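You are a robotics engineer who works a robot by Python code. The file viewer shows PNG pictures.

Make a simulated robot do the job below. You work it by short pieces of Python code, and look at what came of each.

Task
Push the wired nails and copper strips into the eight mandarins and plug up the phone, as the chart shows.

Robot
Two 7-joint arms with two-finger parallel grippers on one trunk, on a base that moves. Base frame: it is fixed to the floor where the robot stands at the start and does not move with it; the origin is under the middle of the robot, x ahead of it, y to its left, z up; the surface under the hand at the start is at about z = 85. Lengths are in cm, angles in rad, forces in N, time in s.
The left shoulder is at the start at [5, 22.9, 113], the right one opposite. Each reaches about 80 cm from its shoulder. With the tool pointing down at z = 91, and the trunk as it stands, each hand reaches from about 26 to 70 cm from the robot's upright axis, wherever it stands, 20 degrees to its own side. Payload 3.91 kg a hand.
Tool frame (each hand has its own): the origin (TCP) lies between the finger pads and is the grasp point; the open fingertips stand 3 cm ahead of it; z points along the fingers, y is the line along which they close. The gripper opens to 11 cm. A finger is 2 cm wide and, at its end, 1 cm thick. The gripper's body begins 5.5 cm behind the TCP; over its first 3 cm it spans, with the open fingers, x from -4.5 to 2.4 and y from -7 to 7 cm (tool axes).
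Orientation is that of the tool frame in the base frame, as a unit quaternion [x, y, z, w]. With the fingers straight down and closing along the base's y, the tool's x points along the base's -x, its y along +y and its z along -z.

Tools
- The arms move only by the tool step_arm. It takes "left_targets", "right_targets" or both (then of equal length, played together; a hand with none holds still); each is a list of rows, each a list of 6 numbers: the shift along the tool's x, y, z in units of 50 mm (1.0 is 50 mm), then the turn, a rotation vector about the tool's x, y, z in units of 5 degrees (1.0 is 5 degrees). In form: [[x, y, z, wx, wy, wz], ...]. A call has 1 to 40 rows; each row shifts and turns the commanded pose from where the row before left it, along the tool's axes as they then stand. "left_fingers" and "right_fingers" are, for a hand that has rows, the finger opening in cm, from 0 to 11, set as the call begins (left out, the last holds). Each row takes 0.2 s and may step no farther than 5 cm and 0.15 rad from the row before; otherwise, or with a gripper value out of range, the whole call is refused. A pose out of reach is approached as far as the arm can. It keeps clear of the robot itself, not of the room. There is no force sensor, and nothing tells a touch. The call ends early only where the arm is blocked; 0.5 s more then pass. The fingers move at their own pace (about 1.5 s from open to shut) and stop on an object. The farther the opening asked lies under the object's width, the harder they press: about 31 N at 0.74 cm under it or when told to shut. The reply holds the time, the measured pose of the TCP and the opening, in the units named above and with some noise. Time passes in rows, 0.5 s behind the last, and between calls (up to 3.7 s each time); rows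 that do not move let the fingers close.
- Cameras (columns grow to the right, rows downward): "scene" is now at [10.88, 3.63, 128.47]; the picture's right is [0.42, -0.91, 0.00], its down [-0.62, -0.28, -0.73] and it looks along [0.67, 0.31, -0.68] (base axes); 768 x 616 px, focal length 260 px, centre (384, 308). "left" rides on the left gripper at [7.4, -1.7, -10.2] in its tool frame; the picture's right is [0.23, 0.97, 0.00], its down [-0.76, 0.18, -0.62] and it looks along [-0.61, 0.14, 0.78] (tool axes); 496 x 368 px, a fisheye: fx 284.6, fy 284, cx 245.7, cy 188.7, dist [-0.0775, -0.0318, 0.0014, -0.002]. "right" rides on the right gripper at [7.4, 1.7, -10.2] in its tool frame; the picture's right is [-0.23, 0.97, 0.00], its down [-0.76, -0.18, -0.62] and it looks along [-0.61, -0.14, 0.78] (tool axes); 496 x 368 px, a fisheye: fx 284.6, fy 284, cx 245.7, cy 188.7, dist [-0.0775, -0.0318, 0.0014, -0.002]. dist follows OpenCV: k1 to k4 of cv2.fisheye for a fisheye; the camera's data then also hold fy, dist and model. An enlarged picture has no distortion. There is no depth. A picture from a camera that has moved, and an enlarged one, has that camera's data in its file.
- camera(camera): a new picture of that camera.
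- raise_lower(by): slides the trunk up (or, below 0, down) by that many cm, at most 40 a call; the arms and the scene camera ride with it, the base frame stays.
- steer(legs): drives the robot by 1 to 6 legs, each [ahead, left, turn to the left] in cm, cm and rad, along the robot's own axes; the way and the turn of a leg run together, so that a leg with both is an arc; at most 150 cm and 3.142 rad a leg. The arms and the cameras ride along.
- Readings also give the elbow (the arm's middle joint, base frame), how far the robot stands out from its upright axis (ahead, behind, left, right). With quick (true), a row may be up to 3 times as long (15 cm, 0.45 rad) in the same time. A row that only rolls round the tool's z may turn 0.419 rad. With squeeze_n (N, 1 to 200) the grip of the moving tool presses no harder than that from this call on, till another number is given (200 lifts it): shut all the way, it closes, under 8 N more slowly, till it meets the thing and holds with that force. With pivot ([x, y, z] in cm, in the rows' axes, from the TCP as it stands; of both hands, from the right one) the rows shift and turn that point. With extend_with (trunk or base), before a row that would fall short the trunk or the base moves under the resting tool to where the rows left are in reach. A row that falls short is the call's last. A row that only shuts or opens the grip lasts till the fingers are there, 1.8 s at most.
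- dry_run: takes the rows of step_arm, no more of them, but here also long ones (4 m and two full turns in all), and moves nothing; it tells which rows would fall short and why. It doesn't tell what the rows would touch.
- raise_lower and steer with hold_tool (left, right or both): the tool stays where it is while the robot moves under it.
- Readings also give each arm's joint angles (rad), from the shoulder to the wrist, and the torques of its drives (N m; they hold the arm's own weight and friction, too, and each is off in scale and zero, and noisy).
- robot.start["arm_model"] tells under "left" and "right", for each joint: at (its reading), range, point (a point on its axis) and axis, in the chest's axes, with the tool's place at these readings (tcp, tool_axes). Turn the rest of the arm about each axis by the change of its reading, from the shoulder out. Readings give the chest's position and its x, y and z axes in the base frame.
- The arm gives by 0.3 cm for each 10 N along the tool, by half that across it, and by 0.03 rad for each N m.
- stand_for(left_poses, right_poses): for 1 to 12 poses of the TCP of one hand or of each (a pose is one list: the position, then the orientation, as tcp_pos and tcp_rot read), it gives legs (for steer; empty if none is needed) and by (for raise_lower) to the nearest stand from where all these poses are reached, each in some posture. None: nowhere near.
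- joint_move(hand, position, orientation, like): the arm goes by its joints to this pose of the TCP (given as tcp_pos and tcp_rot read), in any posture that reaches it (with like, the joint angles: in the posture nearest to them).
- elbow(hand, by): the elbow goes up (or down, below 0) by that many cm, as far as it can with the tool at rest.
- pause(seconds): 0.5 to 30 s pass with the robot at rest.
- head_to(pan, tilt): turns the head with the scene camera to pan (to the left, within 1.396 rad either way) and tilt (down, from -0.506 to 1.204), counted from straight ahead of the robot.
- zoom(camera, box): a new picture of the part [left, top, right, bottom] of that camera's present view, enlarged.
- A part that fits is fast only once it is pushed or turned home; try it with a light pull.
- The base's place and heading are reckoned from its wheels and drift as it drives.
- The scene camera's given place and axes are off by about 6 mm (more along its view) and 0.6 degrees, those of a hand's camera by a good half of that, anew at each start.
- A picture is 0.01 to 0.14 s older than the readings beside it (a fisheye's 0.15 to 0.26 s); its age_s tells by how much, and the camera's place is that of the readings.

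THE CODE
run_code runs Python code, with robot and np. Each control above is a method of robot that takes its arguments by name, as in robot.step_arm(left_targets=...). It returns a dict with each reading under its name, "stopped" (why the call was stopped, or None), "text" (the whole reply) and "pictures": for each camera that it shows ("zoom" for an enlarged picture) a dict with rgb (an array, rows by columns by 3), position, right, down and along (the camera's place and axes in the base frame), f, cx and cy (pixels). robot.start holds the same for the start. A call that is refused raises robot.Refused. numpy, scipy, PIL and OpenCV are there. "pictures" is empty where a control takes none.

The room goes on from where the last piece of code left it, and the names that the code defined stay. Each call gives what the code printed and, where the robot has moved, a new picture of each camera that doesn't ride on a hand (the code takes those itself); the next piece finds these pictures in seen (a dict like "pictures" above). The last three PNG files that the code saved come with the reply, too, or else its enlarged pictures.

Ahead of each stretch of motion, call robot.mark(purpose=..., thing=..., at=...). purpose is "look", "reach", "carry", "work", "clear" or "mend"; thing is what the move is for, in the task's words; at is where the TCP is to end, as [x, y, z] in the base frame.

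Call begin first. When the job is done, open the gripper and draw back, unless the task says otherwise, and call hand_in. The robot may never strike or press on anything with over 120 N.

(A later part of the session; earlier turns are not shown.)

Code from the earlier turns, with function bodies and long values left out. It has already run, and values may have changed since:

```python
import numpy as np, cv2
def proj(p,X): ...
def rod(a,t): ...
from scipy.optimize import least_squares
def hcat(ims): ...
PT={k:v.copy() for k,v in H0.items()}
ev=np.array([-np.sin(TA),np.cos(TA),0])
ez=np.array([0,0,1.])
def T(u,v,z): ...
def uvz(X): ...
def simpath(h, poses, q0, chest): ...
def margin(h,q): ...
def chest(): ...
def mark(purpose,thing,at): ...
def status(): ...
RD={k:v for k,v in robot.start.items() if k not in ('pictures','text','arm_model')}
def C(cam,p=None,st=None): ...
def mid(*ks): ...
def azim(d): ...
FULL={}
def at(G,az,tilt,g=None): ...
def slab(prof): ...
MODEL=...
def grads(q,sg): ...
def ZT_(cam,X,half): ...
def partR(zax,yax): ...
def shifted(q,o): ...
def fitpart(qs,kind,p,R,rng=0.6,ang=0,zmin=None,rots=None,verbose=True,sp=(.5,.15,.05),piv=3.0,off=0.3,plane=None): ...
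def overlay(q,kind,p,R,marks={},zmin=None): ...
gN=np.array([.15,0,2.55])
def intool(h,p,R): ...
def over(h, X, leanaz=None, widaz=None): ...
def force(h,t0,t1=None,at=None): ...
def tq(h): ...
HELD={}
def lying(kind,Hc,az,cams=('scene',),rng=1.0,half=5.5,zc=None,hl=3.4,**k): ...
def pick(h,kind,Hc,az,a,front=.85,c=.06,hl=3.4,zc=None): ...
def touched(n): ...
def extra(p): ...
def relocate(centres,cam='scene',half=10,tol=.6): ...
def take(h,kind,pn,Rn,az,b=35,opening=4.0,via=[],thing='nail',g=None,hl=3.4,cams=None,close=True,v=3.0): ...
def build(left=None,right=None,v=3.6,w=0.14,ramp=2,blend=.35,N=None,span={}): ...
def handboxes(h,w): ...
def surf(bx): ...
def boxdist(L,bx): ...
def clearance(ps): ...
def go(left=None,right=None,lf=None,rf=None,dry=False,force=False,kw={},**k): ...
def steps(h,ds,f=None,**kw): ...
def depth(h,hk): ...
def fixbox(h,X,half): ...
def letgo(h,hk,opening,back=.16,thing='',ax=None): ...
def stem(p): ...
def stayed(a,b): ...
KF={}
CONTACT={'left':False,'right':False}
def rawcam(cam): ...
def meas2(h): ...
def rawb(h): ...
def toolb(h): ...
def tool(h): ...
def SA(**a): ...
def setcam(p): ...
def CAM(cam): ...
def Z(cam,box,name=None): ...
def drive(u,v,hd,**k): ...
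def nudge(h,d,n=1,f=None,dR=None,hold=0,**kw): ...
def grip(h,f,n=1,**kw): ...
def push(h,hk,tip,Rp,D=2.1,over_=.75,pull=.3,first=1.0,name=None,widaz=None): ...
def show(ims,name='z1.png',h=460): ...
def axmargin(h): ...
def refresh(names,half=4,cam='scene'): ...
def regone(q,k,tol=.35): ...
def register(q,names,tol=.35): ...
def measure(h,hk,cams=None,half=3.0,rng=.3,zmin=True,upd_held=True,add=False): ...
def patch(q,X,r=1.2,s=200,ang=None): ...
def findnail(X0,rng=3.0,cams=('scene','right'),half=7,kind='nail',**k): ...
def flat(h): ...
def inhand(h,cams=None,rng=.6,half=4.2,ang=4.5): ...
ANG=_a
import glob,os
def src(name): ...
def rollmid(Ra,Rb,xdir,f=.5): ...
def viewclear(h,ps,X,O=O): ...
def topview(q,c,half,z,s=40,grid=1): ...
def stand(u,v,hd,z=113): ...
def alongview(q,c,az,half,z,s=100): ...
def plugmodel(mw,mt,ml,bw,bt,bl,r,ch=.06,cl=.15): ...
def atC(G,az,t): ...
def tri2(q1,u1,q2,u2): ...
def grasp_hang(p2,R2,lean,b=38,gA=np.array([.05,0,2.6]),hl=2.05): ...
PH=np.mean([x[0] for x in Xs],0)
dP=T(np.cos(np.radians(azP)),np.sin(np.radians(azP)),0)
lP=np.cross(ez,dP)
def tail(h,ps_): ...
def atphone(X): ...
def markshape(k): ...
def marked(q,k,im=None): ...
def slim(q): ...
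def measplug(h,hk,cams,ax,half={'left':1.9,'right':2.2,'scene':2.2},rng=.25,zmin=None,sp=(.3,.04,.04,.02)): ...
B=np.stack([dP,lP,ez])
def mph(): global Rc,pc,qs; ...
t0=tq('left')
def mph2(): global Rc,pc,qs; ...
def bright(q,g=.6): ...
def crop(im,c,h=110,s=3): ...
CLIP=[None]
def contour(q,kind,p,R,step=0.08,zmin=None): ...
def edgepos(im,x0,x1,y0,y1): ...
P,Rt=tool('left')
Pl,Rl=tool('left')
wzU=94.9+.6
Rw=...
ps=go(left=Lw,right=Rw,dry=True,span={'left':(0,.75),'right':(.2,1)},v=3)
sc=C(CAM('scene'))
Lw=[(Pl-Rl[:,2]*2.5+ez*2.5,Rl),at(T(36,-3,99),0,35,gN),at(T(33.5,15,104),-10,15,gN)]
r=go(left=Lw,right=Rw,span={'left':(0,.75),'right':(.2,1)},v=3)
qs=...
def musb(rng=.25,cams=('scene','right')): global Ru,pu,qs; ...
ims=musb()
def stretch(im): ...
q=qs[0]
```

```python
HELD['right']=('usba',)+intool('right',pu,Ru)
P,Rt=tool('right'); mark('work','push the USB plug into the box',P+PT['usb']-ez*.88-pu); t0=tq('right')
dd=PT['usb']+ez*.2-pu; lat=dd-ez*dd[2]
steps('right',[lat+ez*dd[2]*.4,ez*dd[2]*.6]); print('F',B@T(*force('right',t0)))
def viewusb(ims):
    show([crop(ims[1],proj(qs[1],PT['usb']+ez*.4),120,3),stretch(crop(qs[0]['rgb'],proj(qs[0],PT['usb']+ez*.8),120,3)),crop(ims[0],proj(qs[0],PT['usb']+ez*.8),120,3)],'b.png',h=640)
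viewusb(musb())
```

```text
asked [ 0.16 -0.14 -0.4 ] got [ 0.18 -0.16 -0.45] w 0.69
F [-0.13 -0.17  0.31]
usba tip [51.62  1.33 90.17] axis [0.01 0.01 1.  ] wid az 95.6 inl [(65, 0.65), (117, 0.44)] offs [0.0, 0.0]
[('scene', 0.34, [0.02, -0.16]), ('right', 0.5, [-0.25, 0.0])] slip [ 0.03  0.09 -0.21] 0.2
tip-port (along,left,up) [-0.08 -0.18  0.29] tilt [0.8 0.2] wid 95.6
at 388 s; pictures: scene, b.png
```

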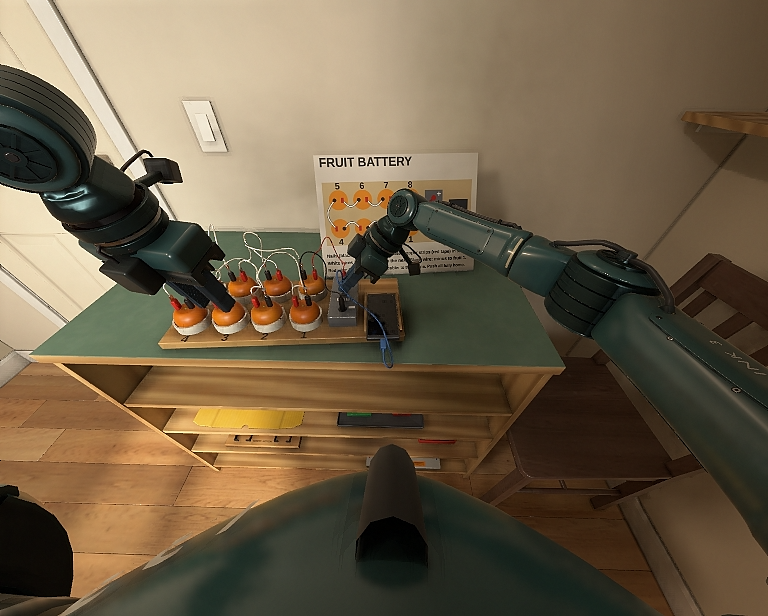

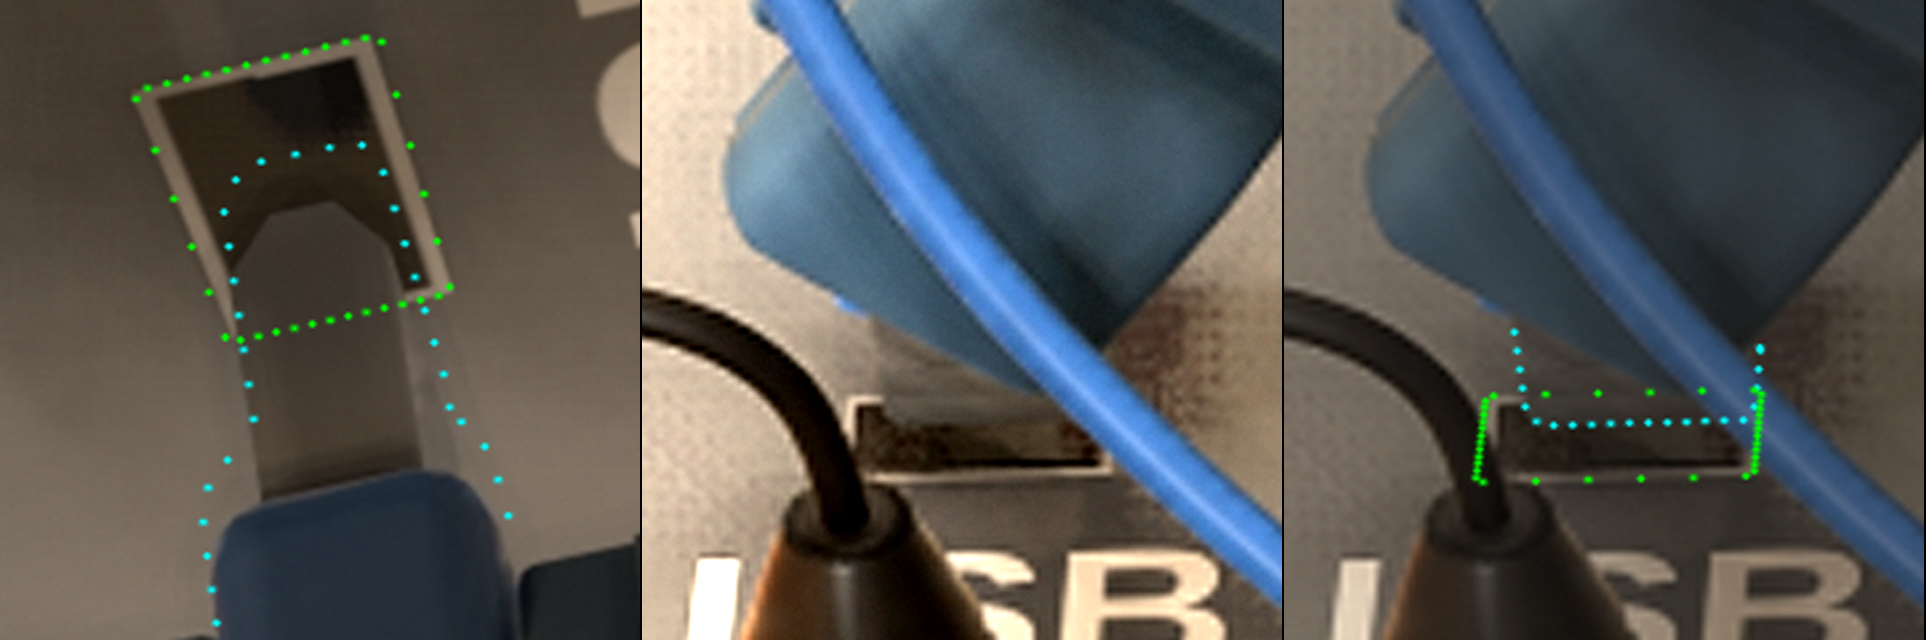

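```python
MODEL['usba'][0]=slab([(0,.2,1.04),(.18,.45,1.2),(1.0,.45,1.2)])
def uncrop(q,c,xy,h=120,out=640): return np.round(proj(q,c)).astype(int)-h+np.array(xy,float)*2*h/out
N=uncrop(qs[1],PT['usb']+ez*.4,(301.5,208.5)); E=uncrop(qs[0],PT['usb']+ez*.8,(238,385)); Bo=uncrop(qs[0],PT['usb']+ez*.8,(330,421))
def res_(x):
    P=PT['usb']+B.T@x
    return np.r_[(proj(qs[1],P-lP*.52)-N)/120,(proj(qs[0],P-dP*.225+lP*.6+ez*.25)[0]-E[0])/70,(proj(qs[0],P-dP*.1)[1]-Bo[1])/70*.5]
s=least_squares(res_,[0,0,.3]); print(s.x.round(3),s.fun.round(3))
p0=PT['usb']+B.T@s.x; R0=partR(ez,rod(ez,np.radians(.8))@lP)
CLIP[0]=(PT['usb'],-ez); pu,Ru=fitpart(qs,'usba',p0,R0,rng=0,off=.03,sp=(.05,.02,.02,.02),piv=.5); CLIP[0]=None; print((B@(pu-PT['usb'])).round(3), intool('right',pu,Ru)[0])
viewusb([marked(q,'usb',overlay(q,'usba',pu,Ru)) for q in qs])
```

```text
[-0.06 -0.17  0.42] [ 0.01 -0.03 -0.01 -0.07]
usba tip [51.65  1.35 90.32] axis [-0. -0.  1.] wid az 95.7 inl [(60, 0.42), (112, 0.61)] offs [0.0, 0.0]
[-0.06 -0.17  0.45] [1.36 0.2  4.07]
at 388 s; pictures: b.png
```

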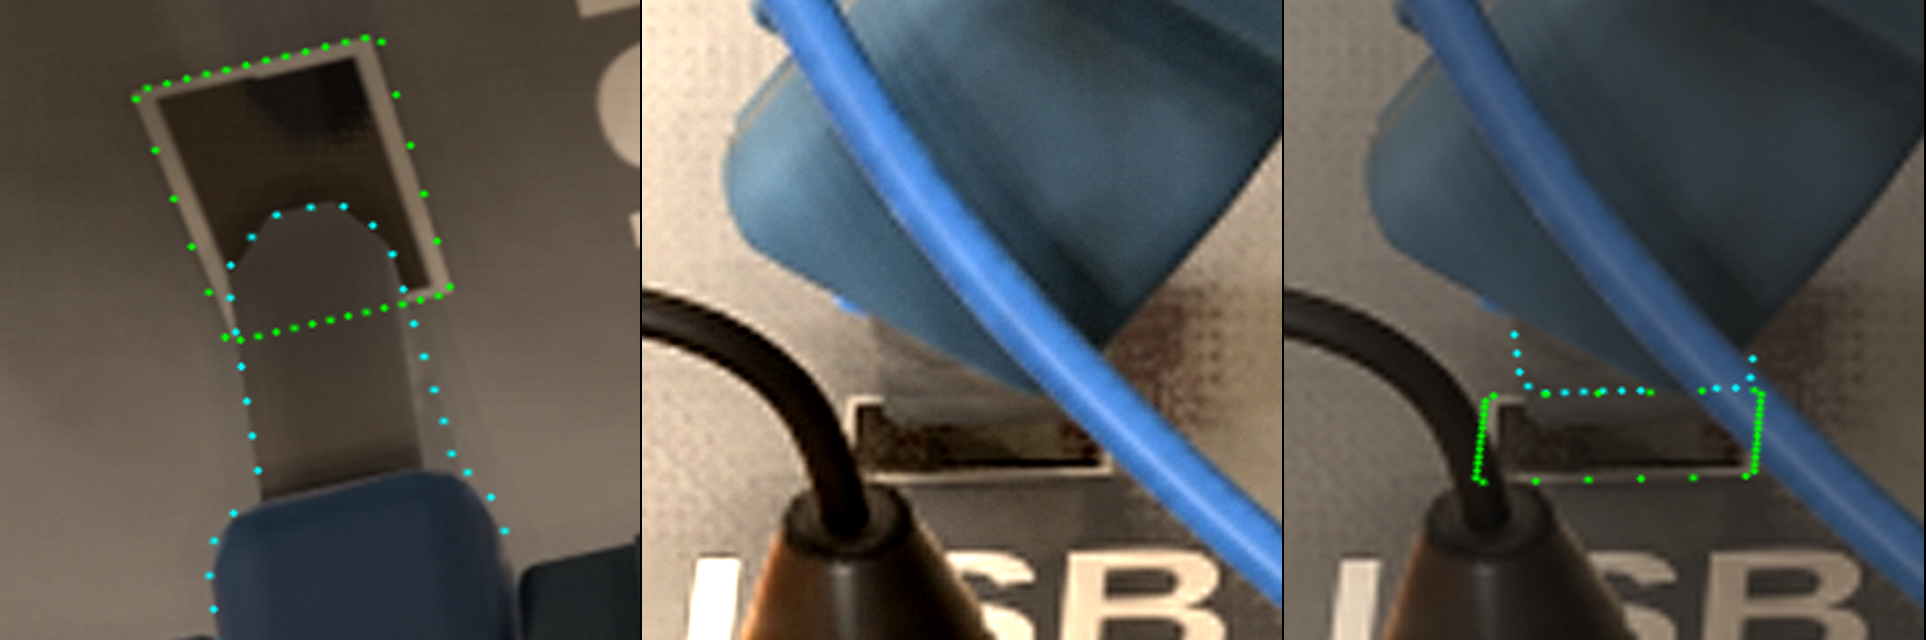

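```python
steps('right',[dP*.06+lP*.14-ez*.1,-ez*.2]); print('F',B@T(*force('right',t0)))
FULL.clear(); qs=[]
for c in ('scene','right'):
    q=ZT_(c,PT['usb']+ez*.6,1.6); o,sc_=regone(q,'usb',.4); print(c,sc_,o); qs.append(slim(shifted(q,o)))
show([stretch(crop(qs[1]['rgb'],proj(qs[1],PT['usb']+ez*.4),120,3)),stretch(crop(qs[0]['rgb'],proj(qs[0],PT['usb']+ez*.8),120,3)),crop(marked(qs[0],'usb'),proj(qs[0],PT['usb']+ez*.8),120,3)],'b.png',h=640)
```

```text
asked [ 0.05  0.14 -0.3 ] got [ 0.05  0.14 -0.28] w 0.69
F [ 0.51 -0.32 -0.07]
scene 0.27432591171315346 [  4.69 -21.06]
right 0.4975494984257879 [-25.47  -2.47]
at 388 s; pictures: scene, b.png
```

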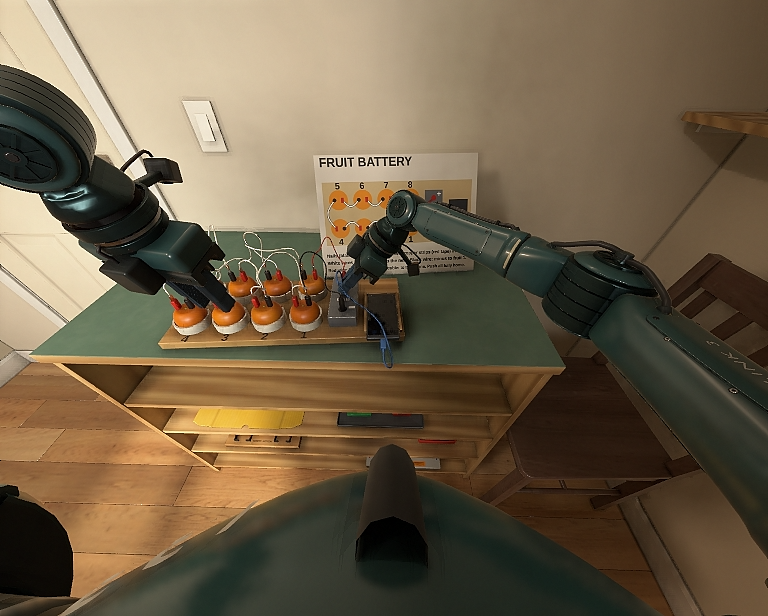

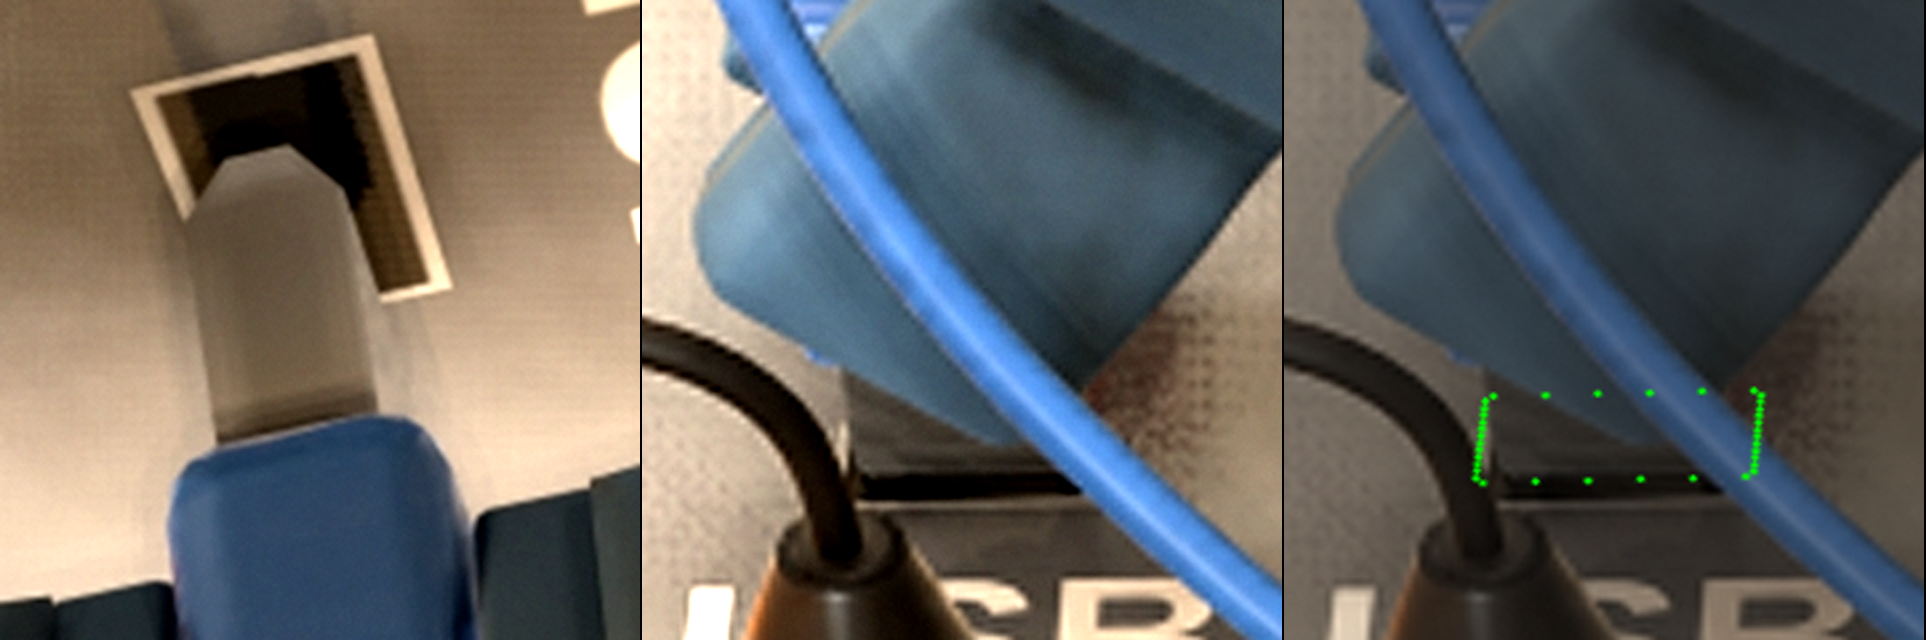

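```python
CONTACT['right']=True; t0=tq('right'); bxR=fixbox('right',PT['usb']+ez*.9,2.2)
steps('right',[-dP*.04-lP*.03-ez*.15,-ez*.2,-ez*.2,-ez*.2]); print('F',B@T(*force('right',t0)))
FULL.clear(); show([bright(Z('right',bxR),.7),ZT_('scene',PT['usb']+ez*.7,2.2)],h=600)
```

```text
asked [-0.04 -0.03 -0.75] got [ 0.01  0.02 -0.49] w 0.69
F [ 0.22  1.35 -7.95]
at 389 s; pictures: scene, z1.png
```

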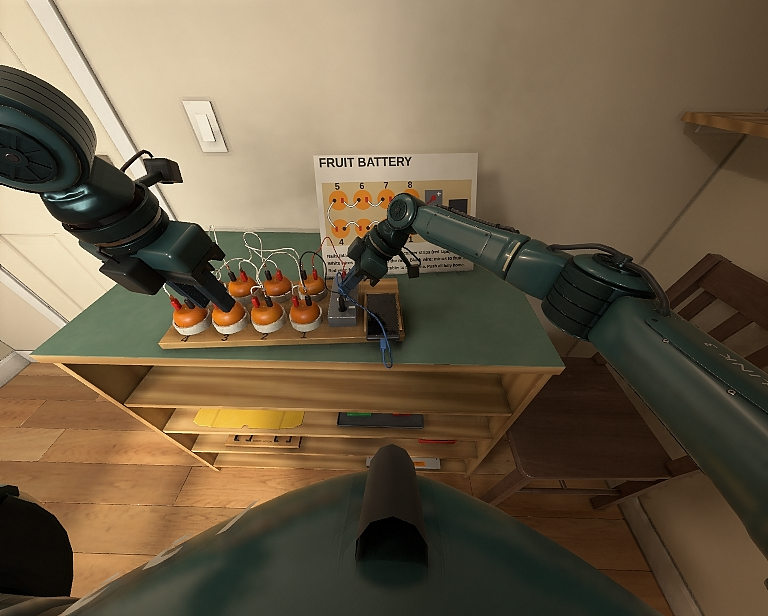

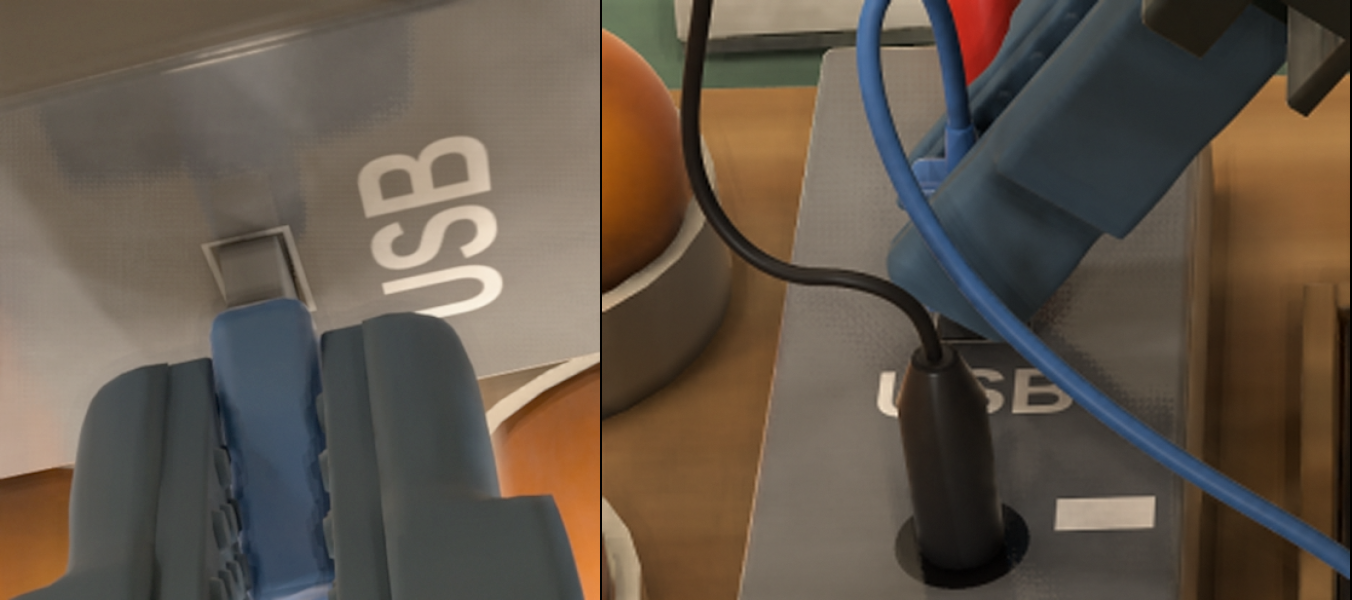

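```python
steps('right',[-ez*.27]*4); print('F',B@T(*force('right',t0)))
a1=Z('right',bxR); FULL.clear(); show([bright(a1,.7),ZT_('scene',PT['usb']+ez*.7,2.2)],h=600)
```

```text
asked [ 0.    0.   -1.08] got [ 0.03 -0.05 -0.45] w 0.69
F [  1.2    4.13 -18.95]
at 390 s; pictures: scene, z1.png
```

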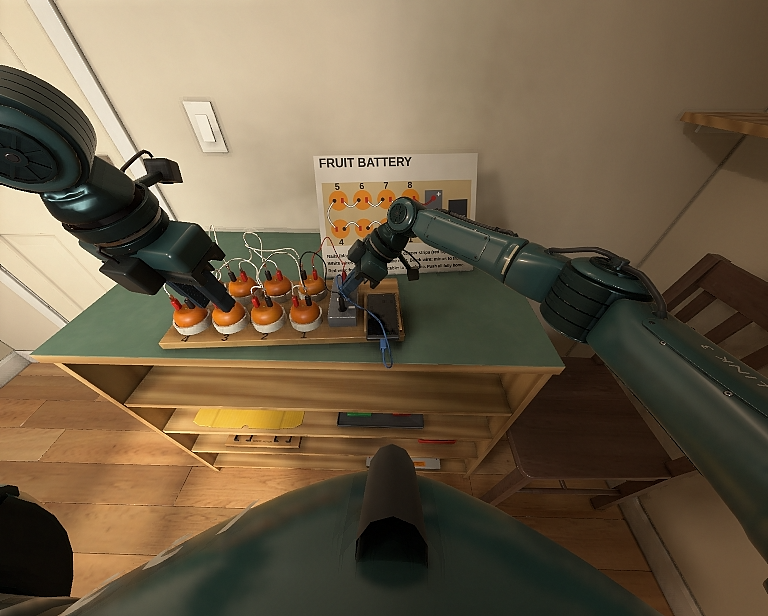

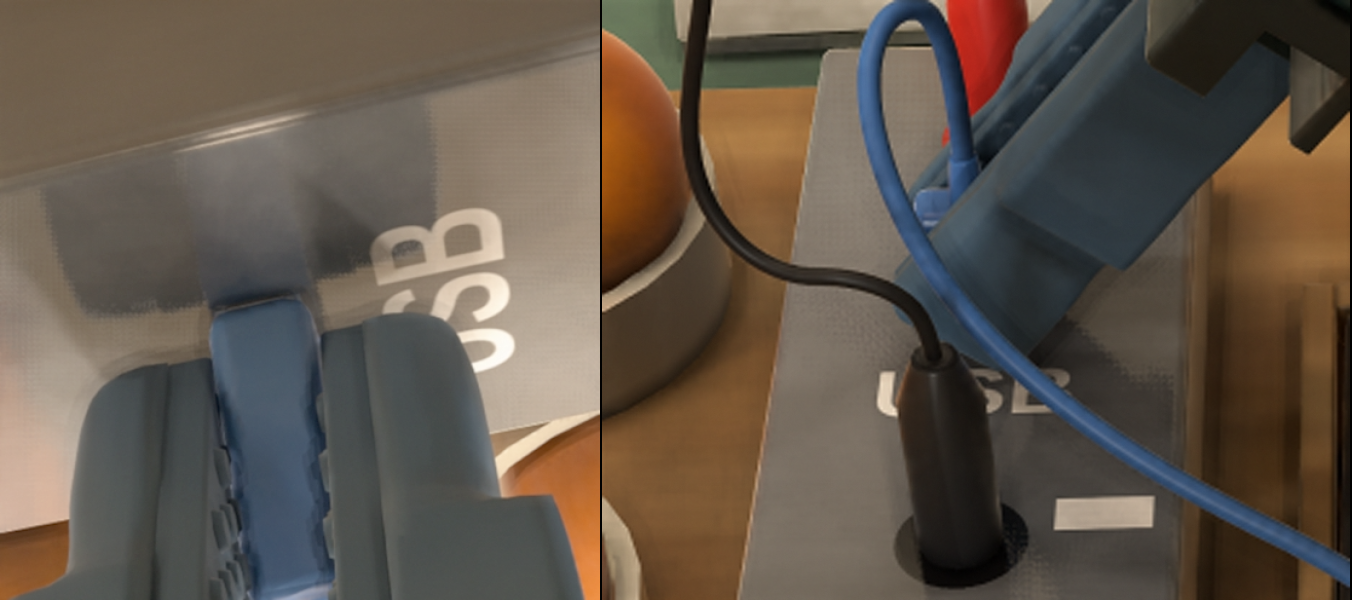

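```python
steps('right',[ez*.36]*3); print('F',B@T(*force('right',t0)))
b1=Z('right',bxR); show([bright(a1,.7),bright(b1,.7)],h=600)
```

```text
asked [0.   0.   1.08] got [-0.09  0.05  0.07] w 0.69
F [ 1.51 -0.53 10.03]
at 392 s; pictures: scene, z1.png
```

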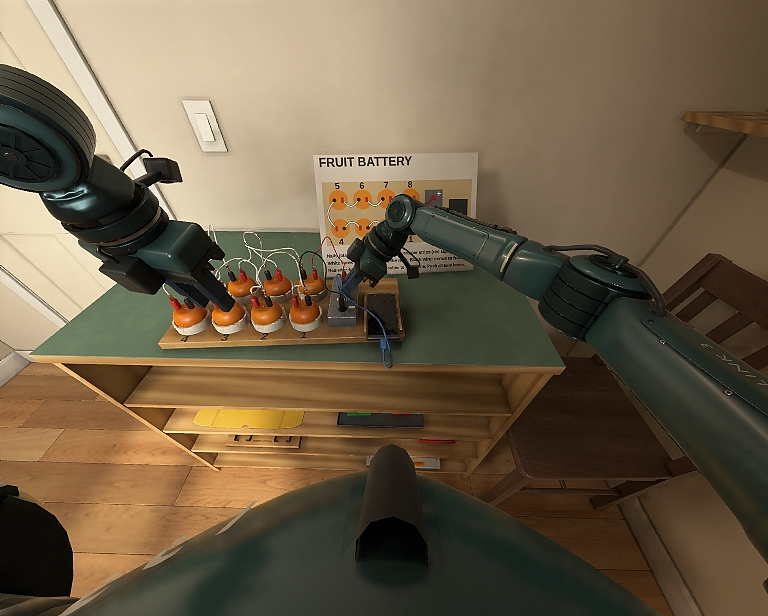

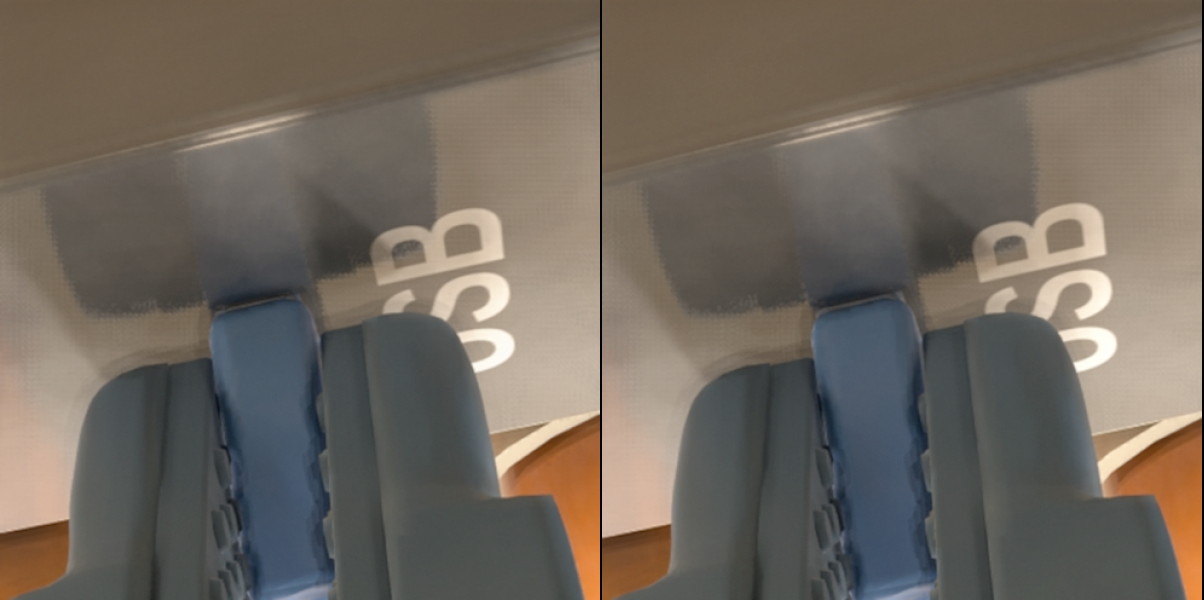

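```python
letgo('right','usb',2.1,back=.5,thing='USB plug in the box'); KF.pop('right',None)
Pr,Rr=tool('right')
r=go(right=[(Pr-Rr[:,2]*3-ev*.5,Rr),(Pr-Rr[:,2]*6-ev*4,Rr)],v=3)
Rw=[at(T(38,-25,105),-85,-30,gN)]; Lw=[at(T(26,29,106),-10,10,gN)]
mark('clear','hands clear of the fruit battery',Rw[-1][0])
r=go(left=Lw,right=Rw,lf=8,rf=8,v=3.5)
FULL.clear(); show([ZT_('scene',T(47,-2,91),11),ZT_('scene',T(48,22,94),16)],h=616)
```

```text
asked [ 0.   0.  -0.5] got [-0.05 -0.03  0.03] w 0.69
right grip 2.1
clear: hands 20.0 @ 0 {'left': (np.float64(12.9), '2s', 0), 'right': (np.float64(0.1), 'usb', 0)} of 6
right 6 rows; err [-0.12  0.05 -0.11] 0.07 deg w 2.11 q [ 1.46  0.27 -1.4   1.08  1.94 -1.24 -0.95] elb [ 31. -39. 110.]
clear: hands 25.5 @ 0 {'left': (np.float64(13.1), '2s', 0), 'right': (np.float64(6.8), 'usb', 0)} of 10
left 10 rows; err [ 0.12 -0.03  0.15] 0.3 deg w 8.0 q [ 2.35  1.66 -1.73  2.22  1.83 -1.93 -2.69] elb [  1.  44. 112.]
right 10 rows; err [ 0.11 -0.04  0.01] 0.22 deg w 7.99 q [ 1.68  0.96 -1.35  1.85  2.07 -1.46 -0.72] elb [ 20. -57. 115.]
at 397 s; pictures: scene, z1.png
```

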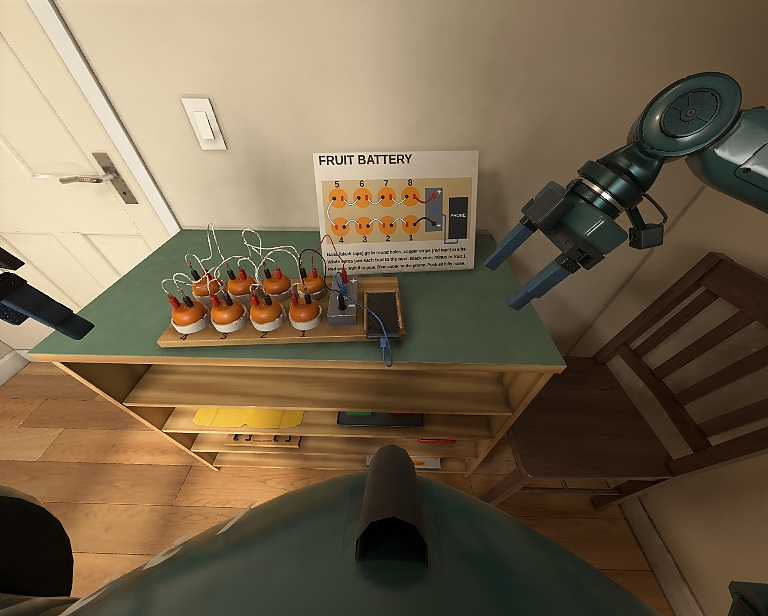

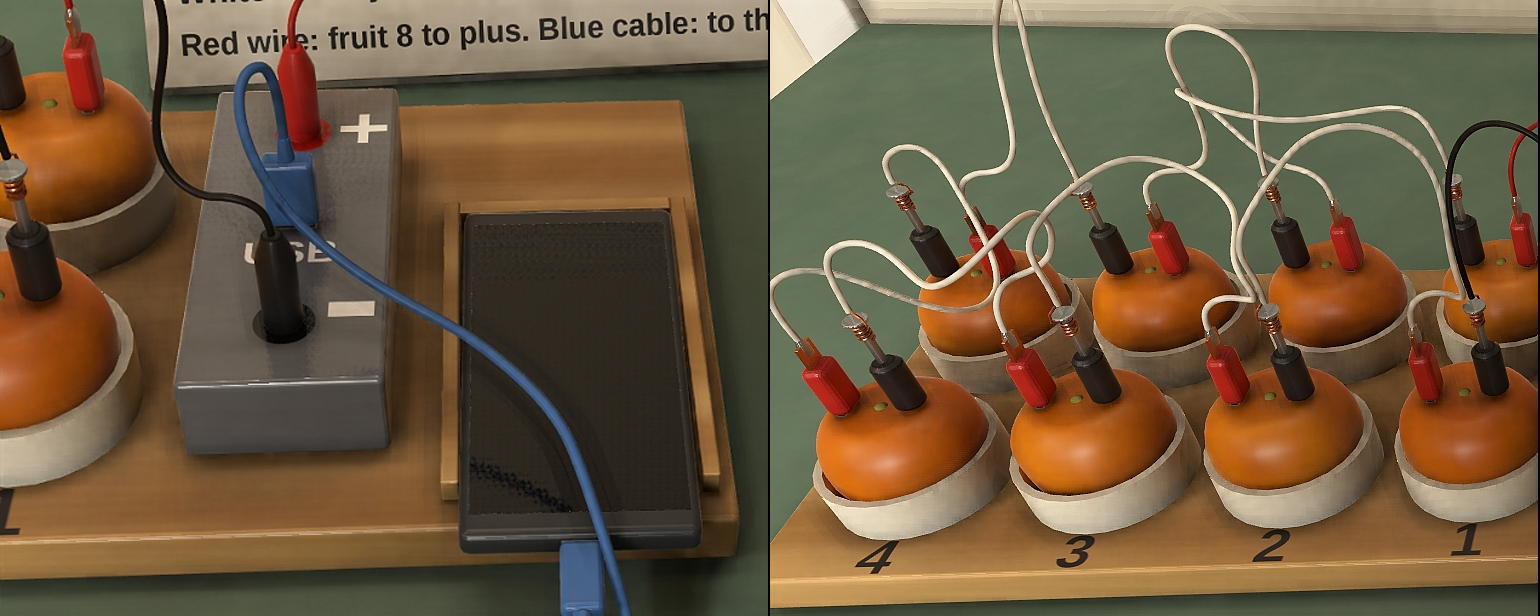

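```python
FULL.clear()
def cell(X,half=2.6):
    q=ZT_('scene',X,half); c=proj(q,X); s=q['f']/np.linalg.norm(X-q['position']); h=int(3.0*s); c=np.round(c).astype(int)
    im=q['rgb'][max(0,c[1]-h):c[1]+h,max(0,c[0]-h):c[0]+h]; return cv2.resize(im,(470,470),interpolation=cv2.INTER_CUBIC)
row=lambda ns:hcat([cell(mid('%dn'%i,'%ds'%i)+ez*1.3) for i in ns])
from PIL import Image
Image.fromarray(np.concatenate([row([5,6,7,8]),row([4,3,2,1])],0)).save('a.png')
show([cell(PT['plus']+ez),cell(PT['usb']+ez),cell(PT['minus']+ez),cell(PH+dP*.3)],'b.png')
show([Z('scene',[305,145,490,285]),ZT_('scene',T(50,16,97),24)],'c.png',h=616)
```

```text
at 397 s; pictures: a.png, b.png, c.png
```

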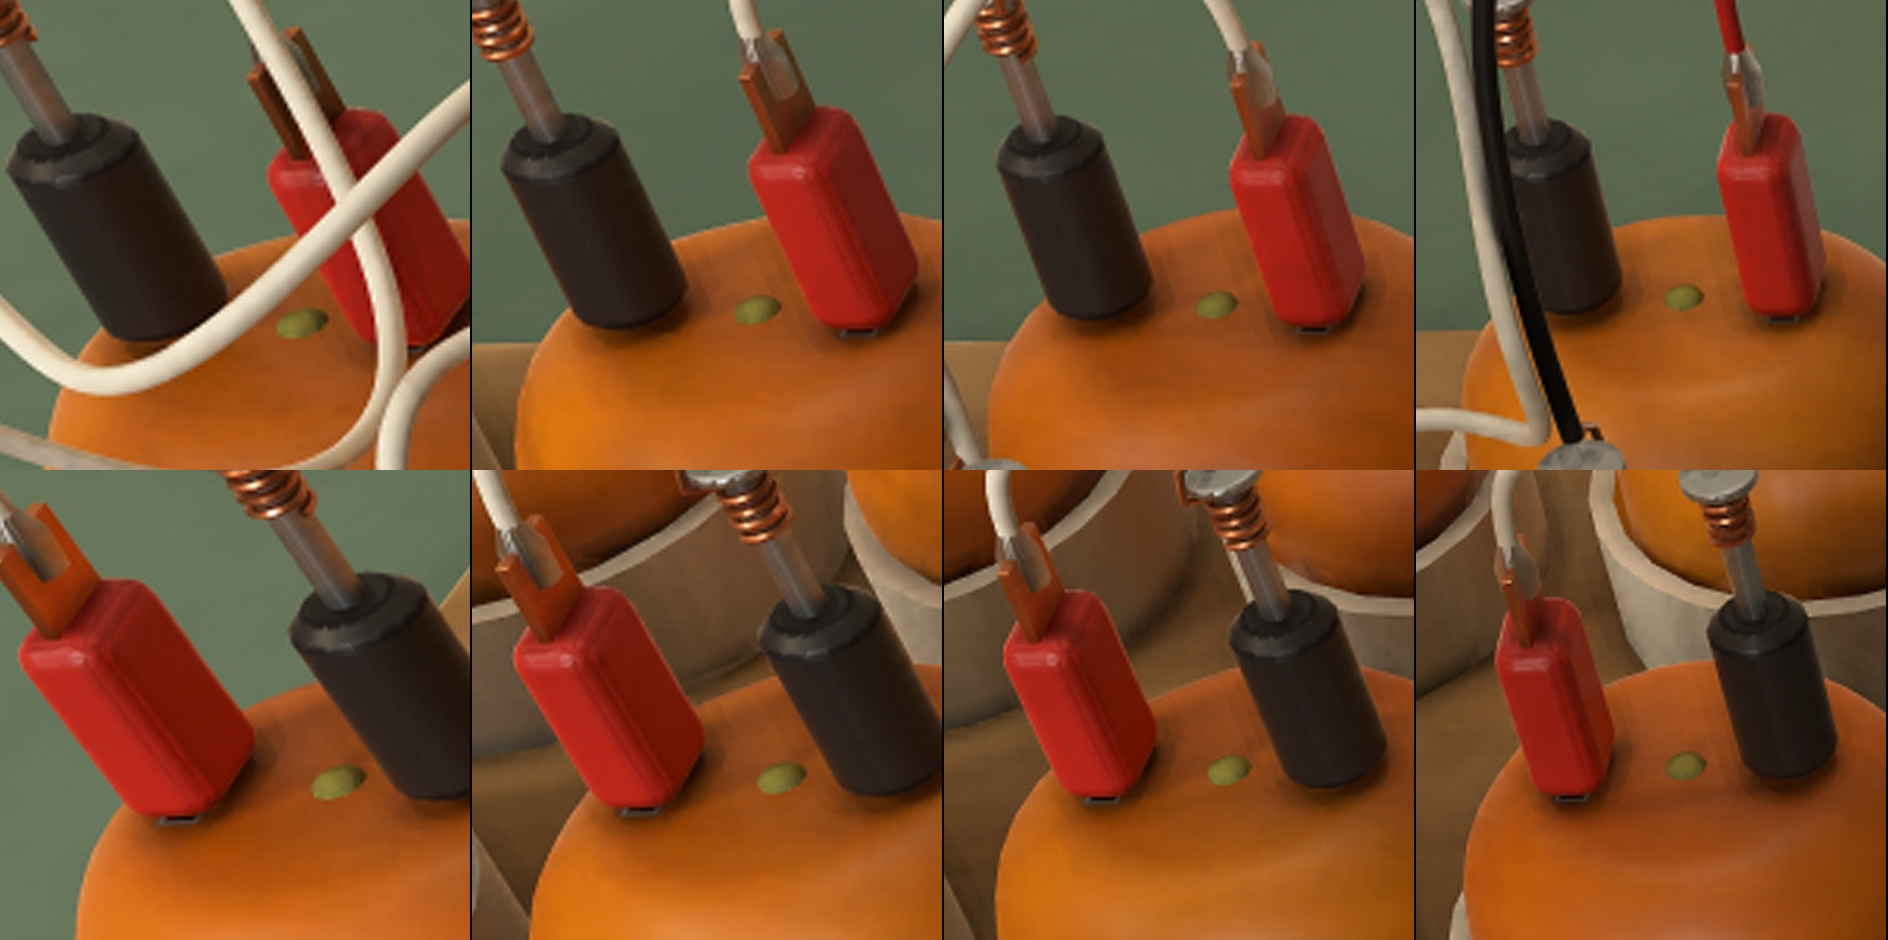

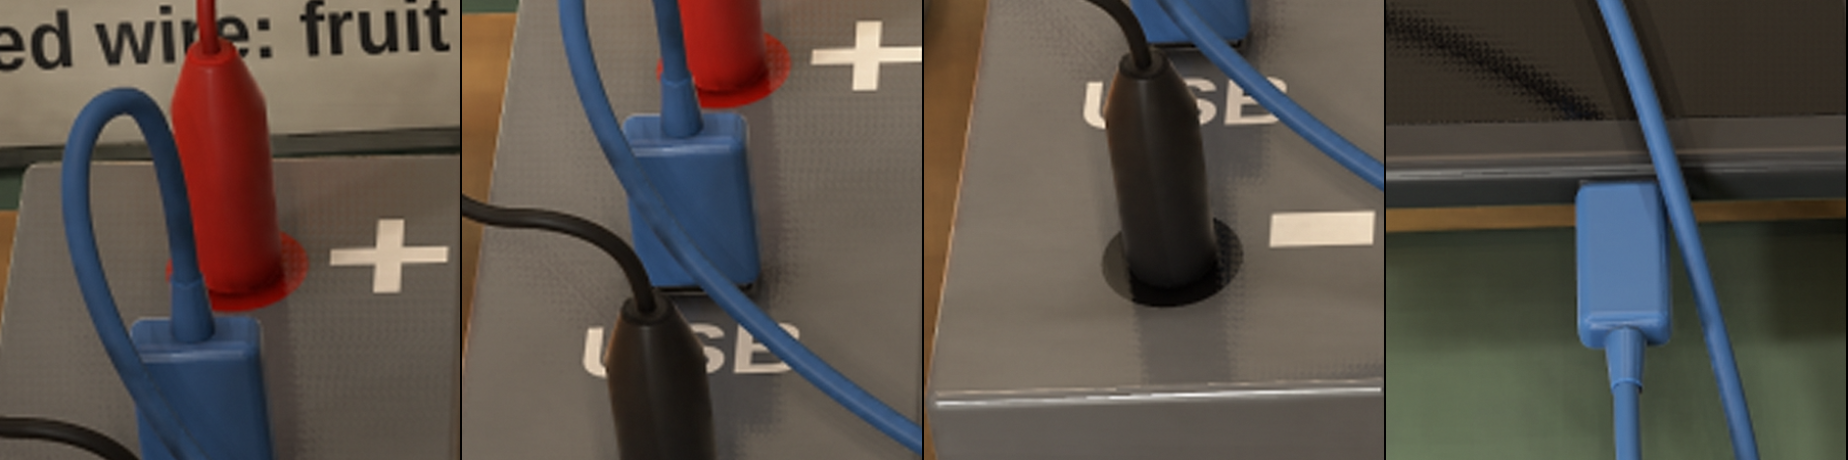

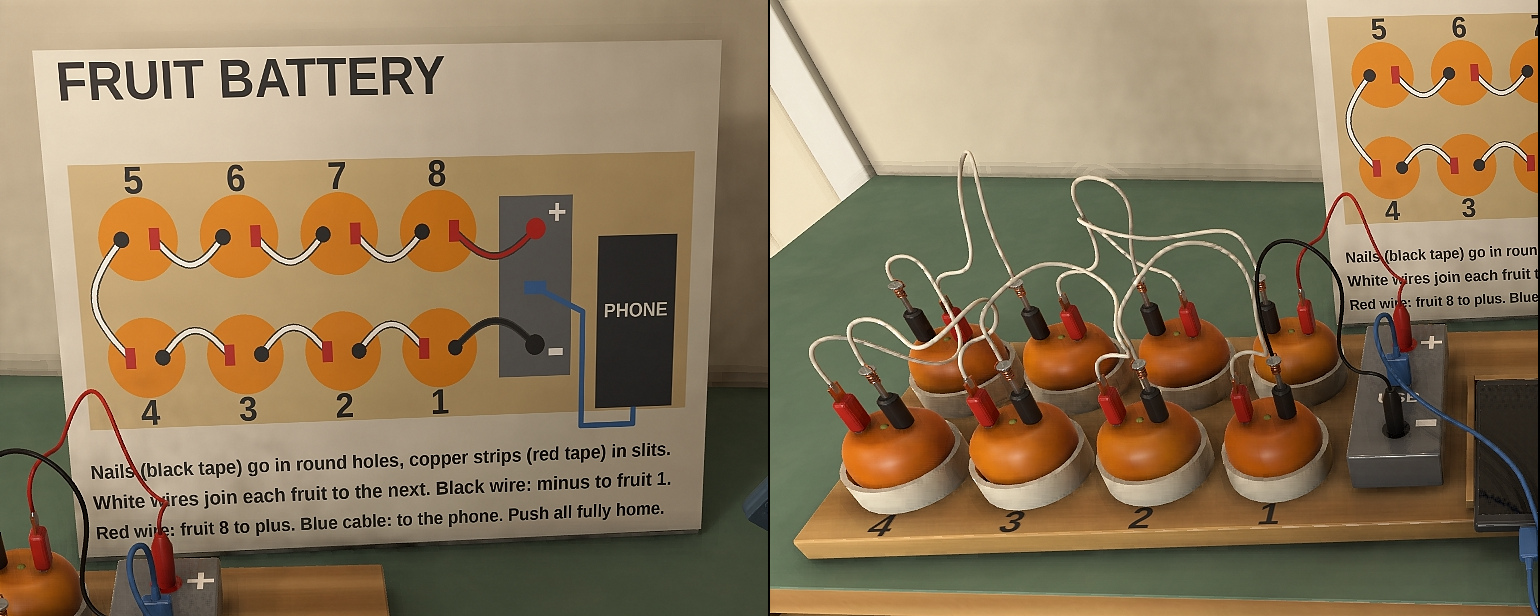

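```python
FULL.clear(); show([ZT_('scene',PT['usb']+ez*.7,2.2),ZT_('scene',PH+dP*.3,2.2)],h=600); status()
```

```text
t 397.4 chest [ -4.  -10.  112.7] hd -0.2 out [48.6, 29.5, 60.1, 54.0]
left G [ 25.94  29.01 106.37] z [ 0.17 -0.03 -0.98] x [ 0.97 -0.18  0.17] w 8.0 q [ 2.35  1.66 -1.73  2.22  1.83 -1.93 -2.69] elb [  1.  44. 112.]
right G [ 38.1  -25.03 105.31] z [-0.05  0.5  -0.87] x [ 0.08 -0.86 -0.5 ] w 7.99 q [ 1.68  0.96 -1.35  1.85  2.07 -1.46 -0.72] elb [ 20. -57. 115.]
at 397 s; pictures: z1.png
```

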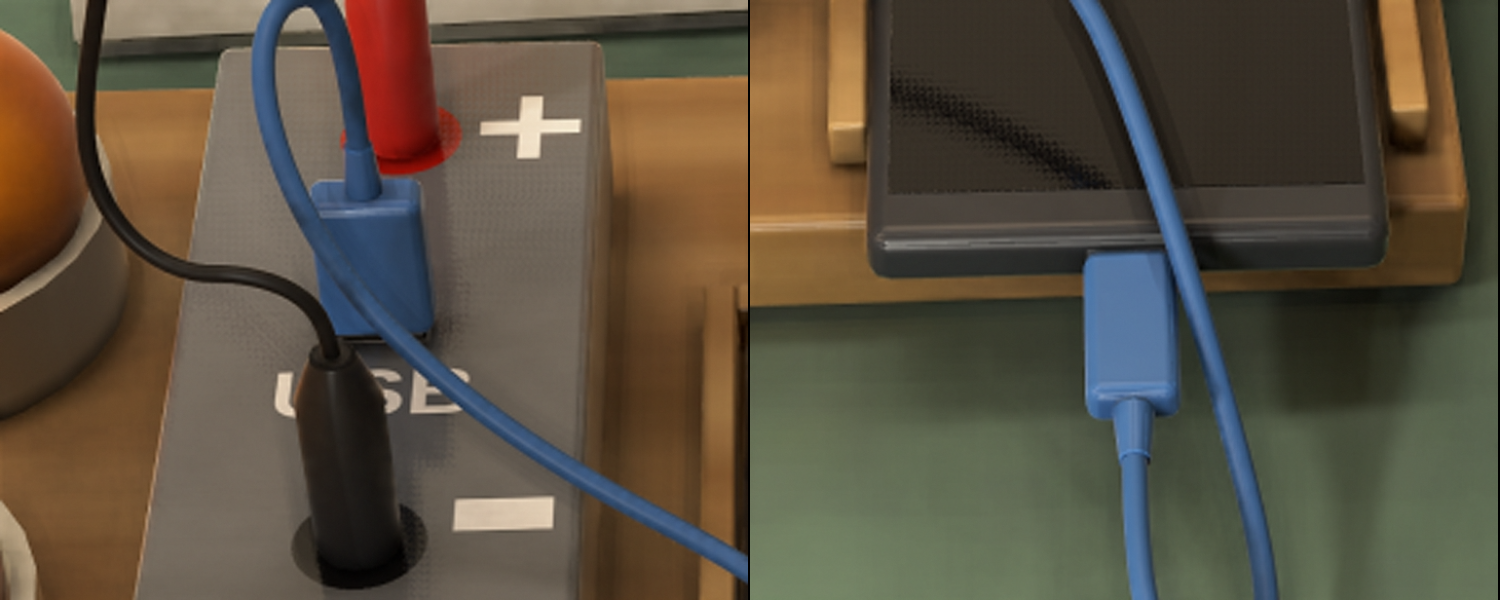

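```python
FULL.clear(); qr=ZT_('right',PT['usb']+ez*1.2,2.5); qsn=ZT_('scene',PT['usb']+ez*1.2,2.2); print(uvz(qr['position']),qr['f']/np.linalg.norm(qr['position']-PT['usb']))
show([bright(qr,.7),stretch(crop(qr['rgb'],proj(qr,PT['usb']+ez*1.2),70,5)),stretch(crop(qsn['rgb'],proj(qsn,PT['usb']+ez*.6),90,4))],h=640)
```

```text
[ 37.95 -36.97 112.  ] 39.8107532389295
at 397 s; pictures: z1.png
```

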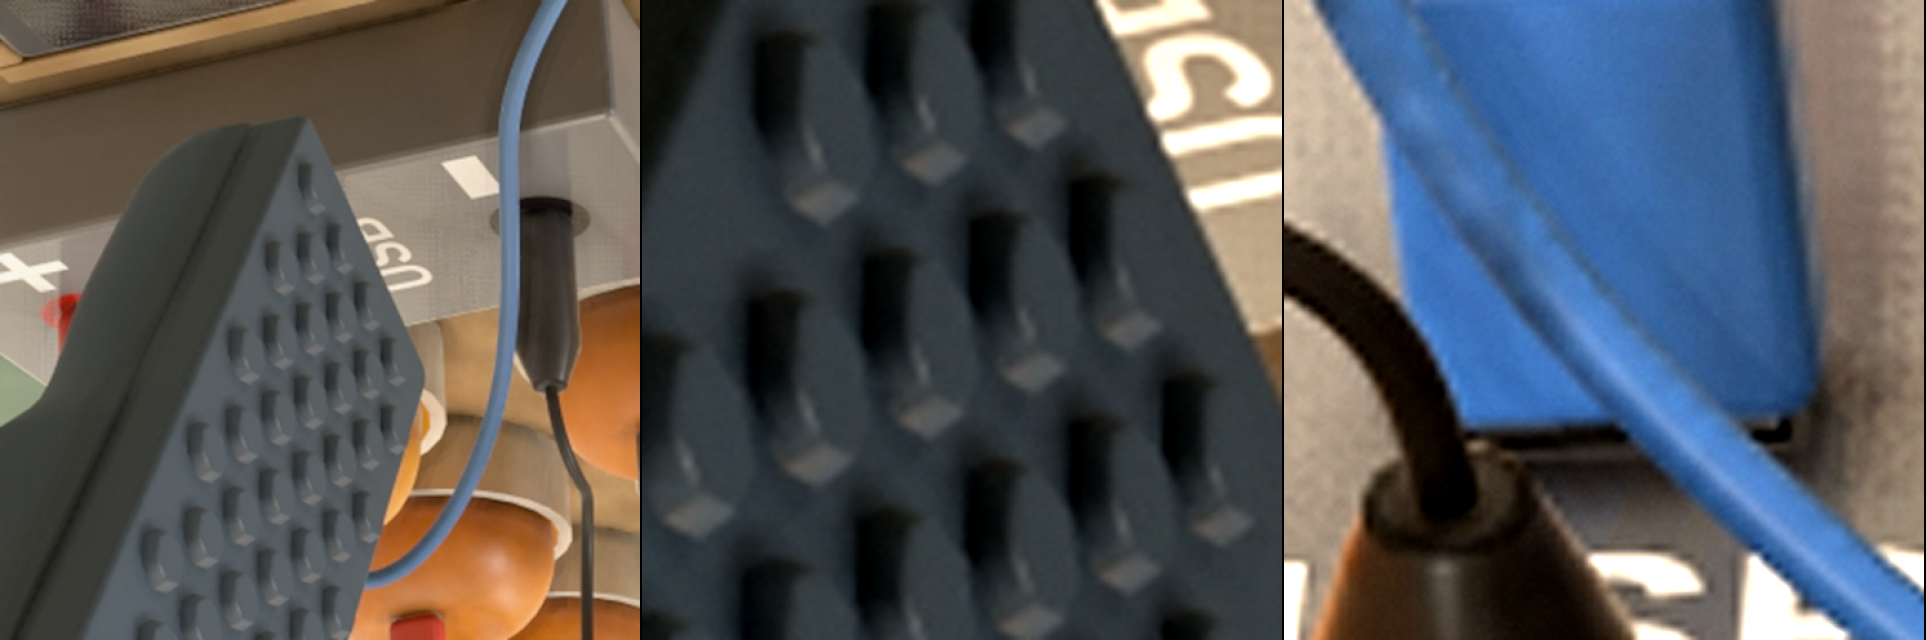

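```python
n=a1['rgb'].shape[0]; c=np.array([258,303])*n/600; print(n,a1['f']/15.2)
show([stretch(crop(im['rgb'],c,45,7)) for im in (a1,b1)],'a.png',h=630)
fsz=sorted(glob.glob('*_zoom.png')+glob.glob('**/*_zoom.png',recursive=True),key=os.path.getmtime); print(len(fsz),fsz[-40:])
```

```text
496 96.44078947368422
480 ['pics/770_zoom.png', 'pics/846_zoom.png', 'pics/017_zoom.png', 'pics/820_zoom.png', 'pics/855_zoom.png', 'pics/942_zoom.png', 'pics/1172_zoom.png', 'pics/194_zoom.png', 'pics/1477_zoom.png', 'pics/955_zoom.png', 'pics/002_zoom.png', 'pics/1337_zoom.png', 'pics/1488_zoom.png', 'pics/406_zoom.png', 'pics/327_zoom.png', 'pics/454_zoom.png', 'pics/588_zoom.png', 'pics/202_zoom.png', 'pics/941_zoom.png', 'pics/019_zoom.png', 'pics/213_zoom.png', 'pics/759_zoom.png', 'pics/026_zoom.png', 'pics/355_zoom.png', 'pics/146_zoom.png', 'pics/015_zoom.png', 'pics/881_zoom.png', 'pics/124_zoom.png', 'pics/644_zoom.png', 'pics/1371_zoom.png', 'pics/1164_zoom.png', 'pics/730_zoom.png', 'pics/970_zoom.png', 'pics/724_zoom.png', 'pics/1046_zoom.png', 'pics/797_zoom.png', 'pics/833_zoom.png', 'pics/1472_zoom.png', 'pics/149_zoom.png', 'pics/123_zoom.png']
at 397 s; pictures: a.png
```

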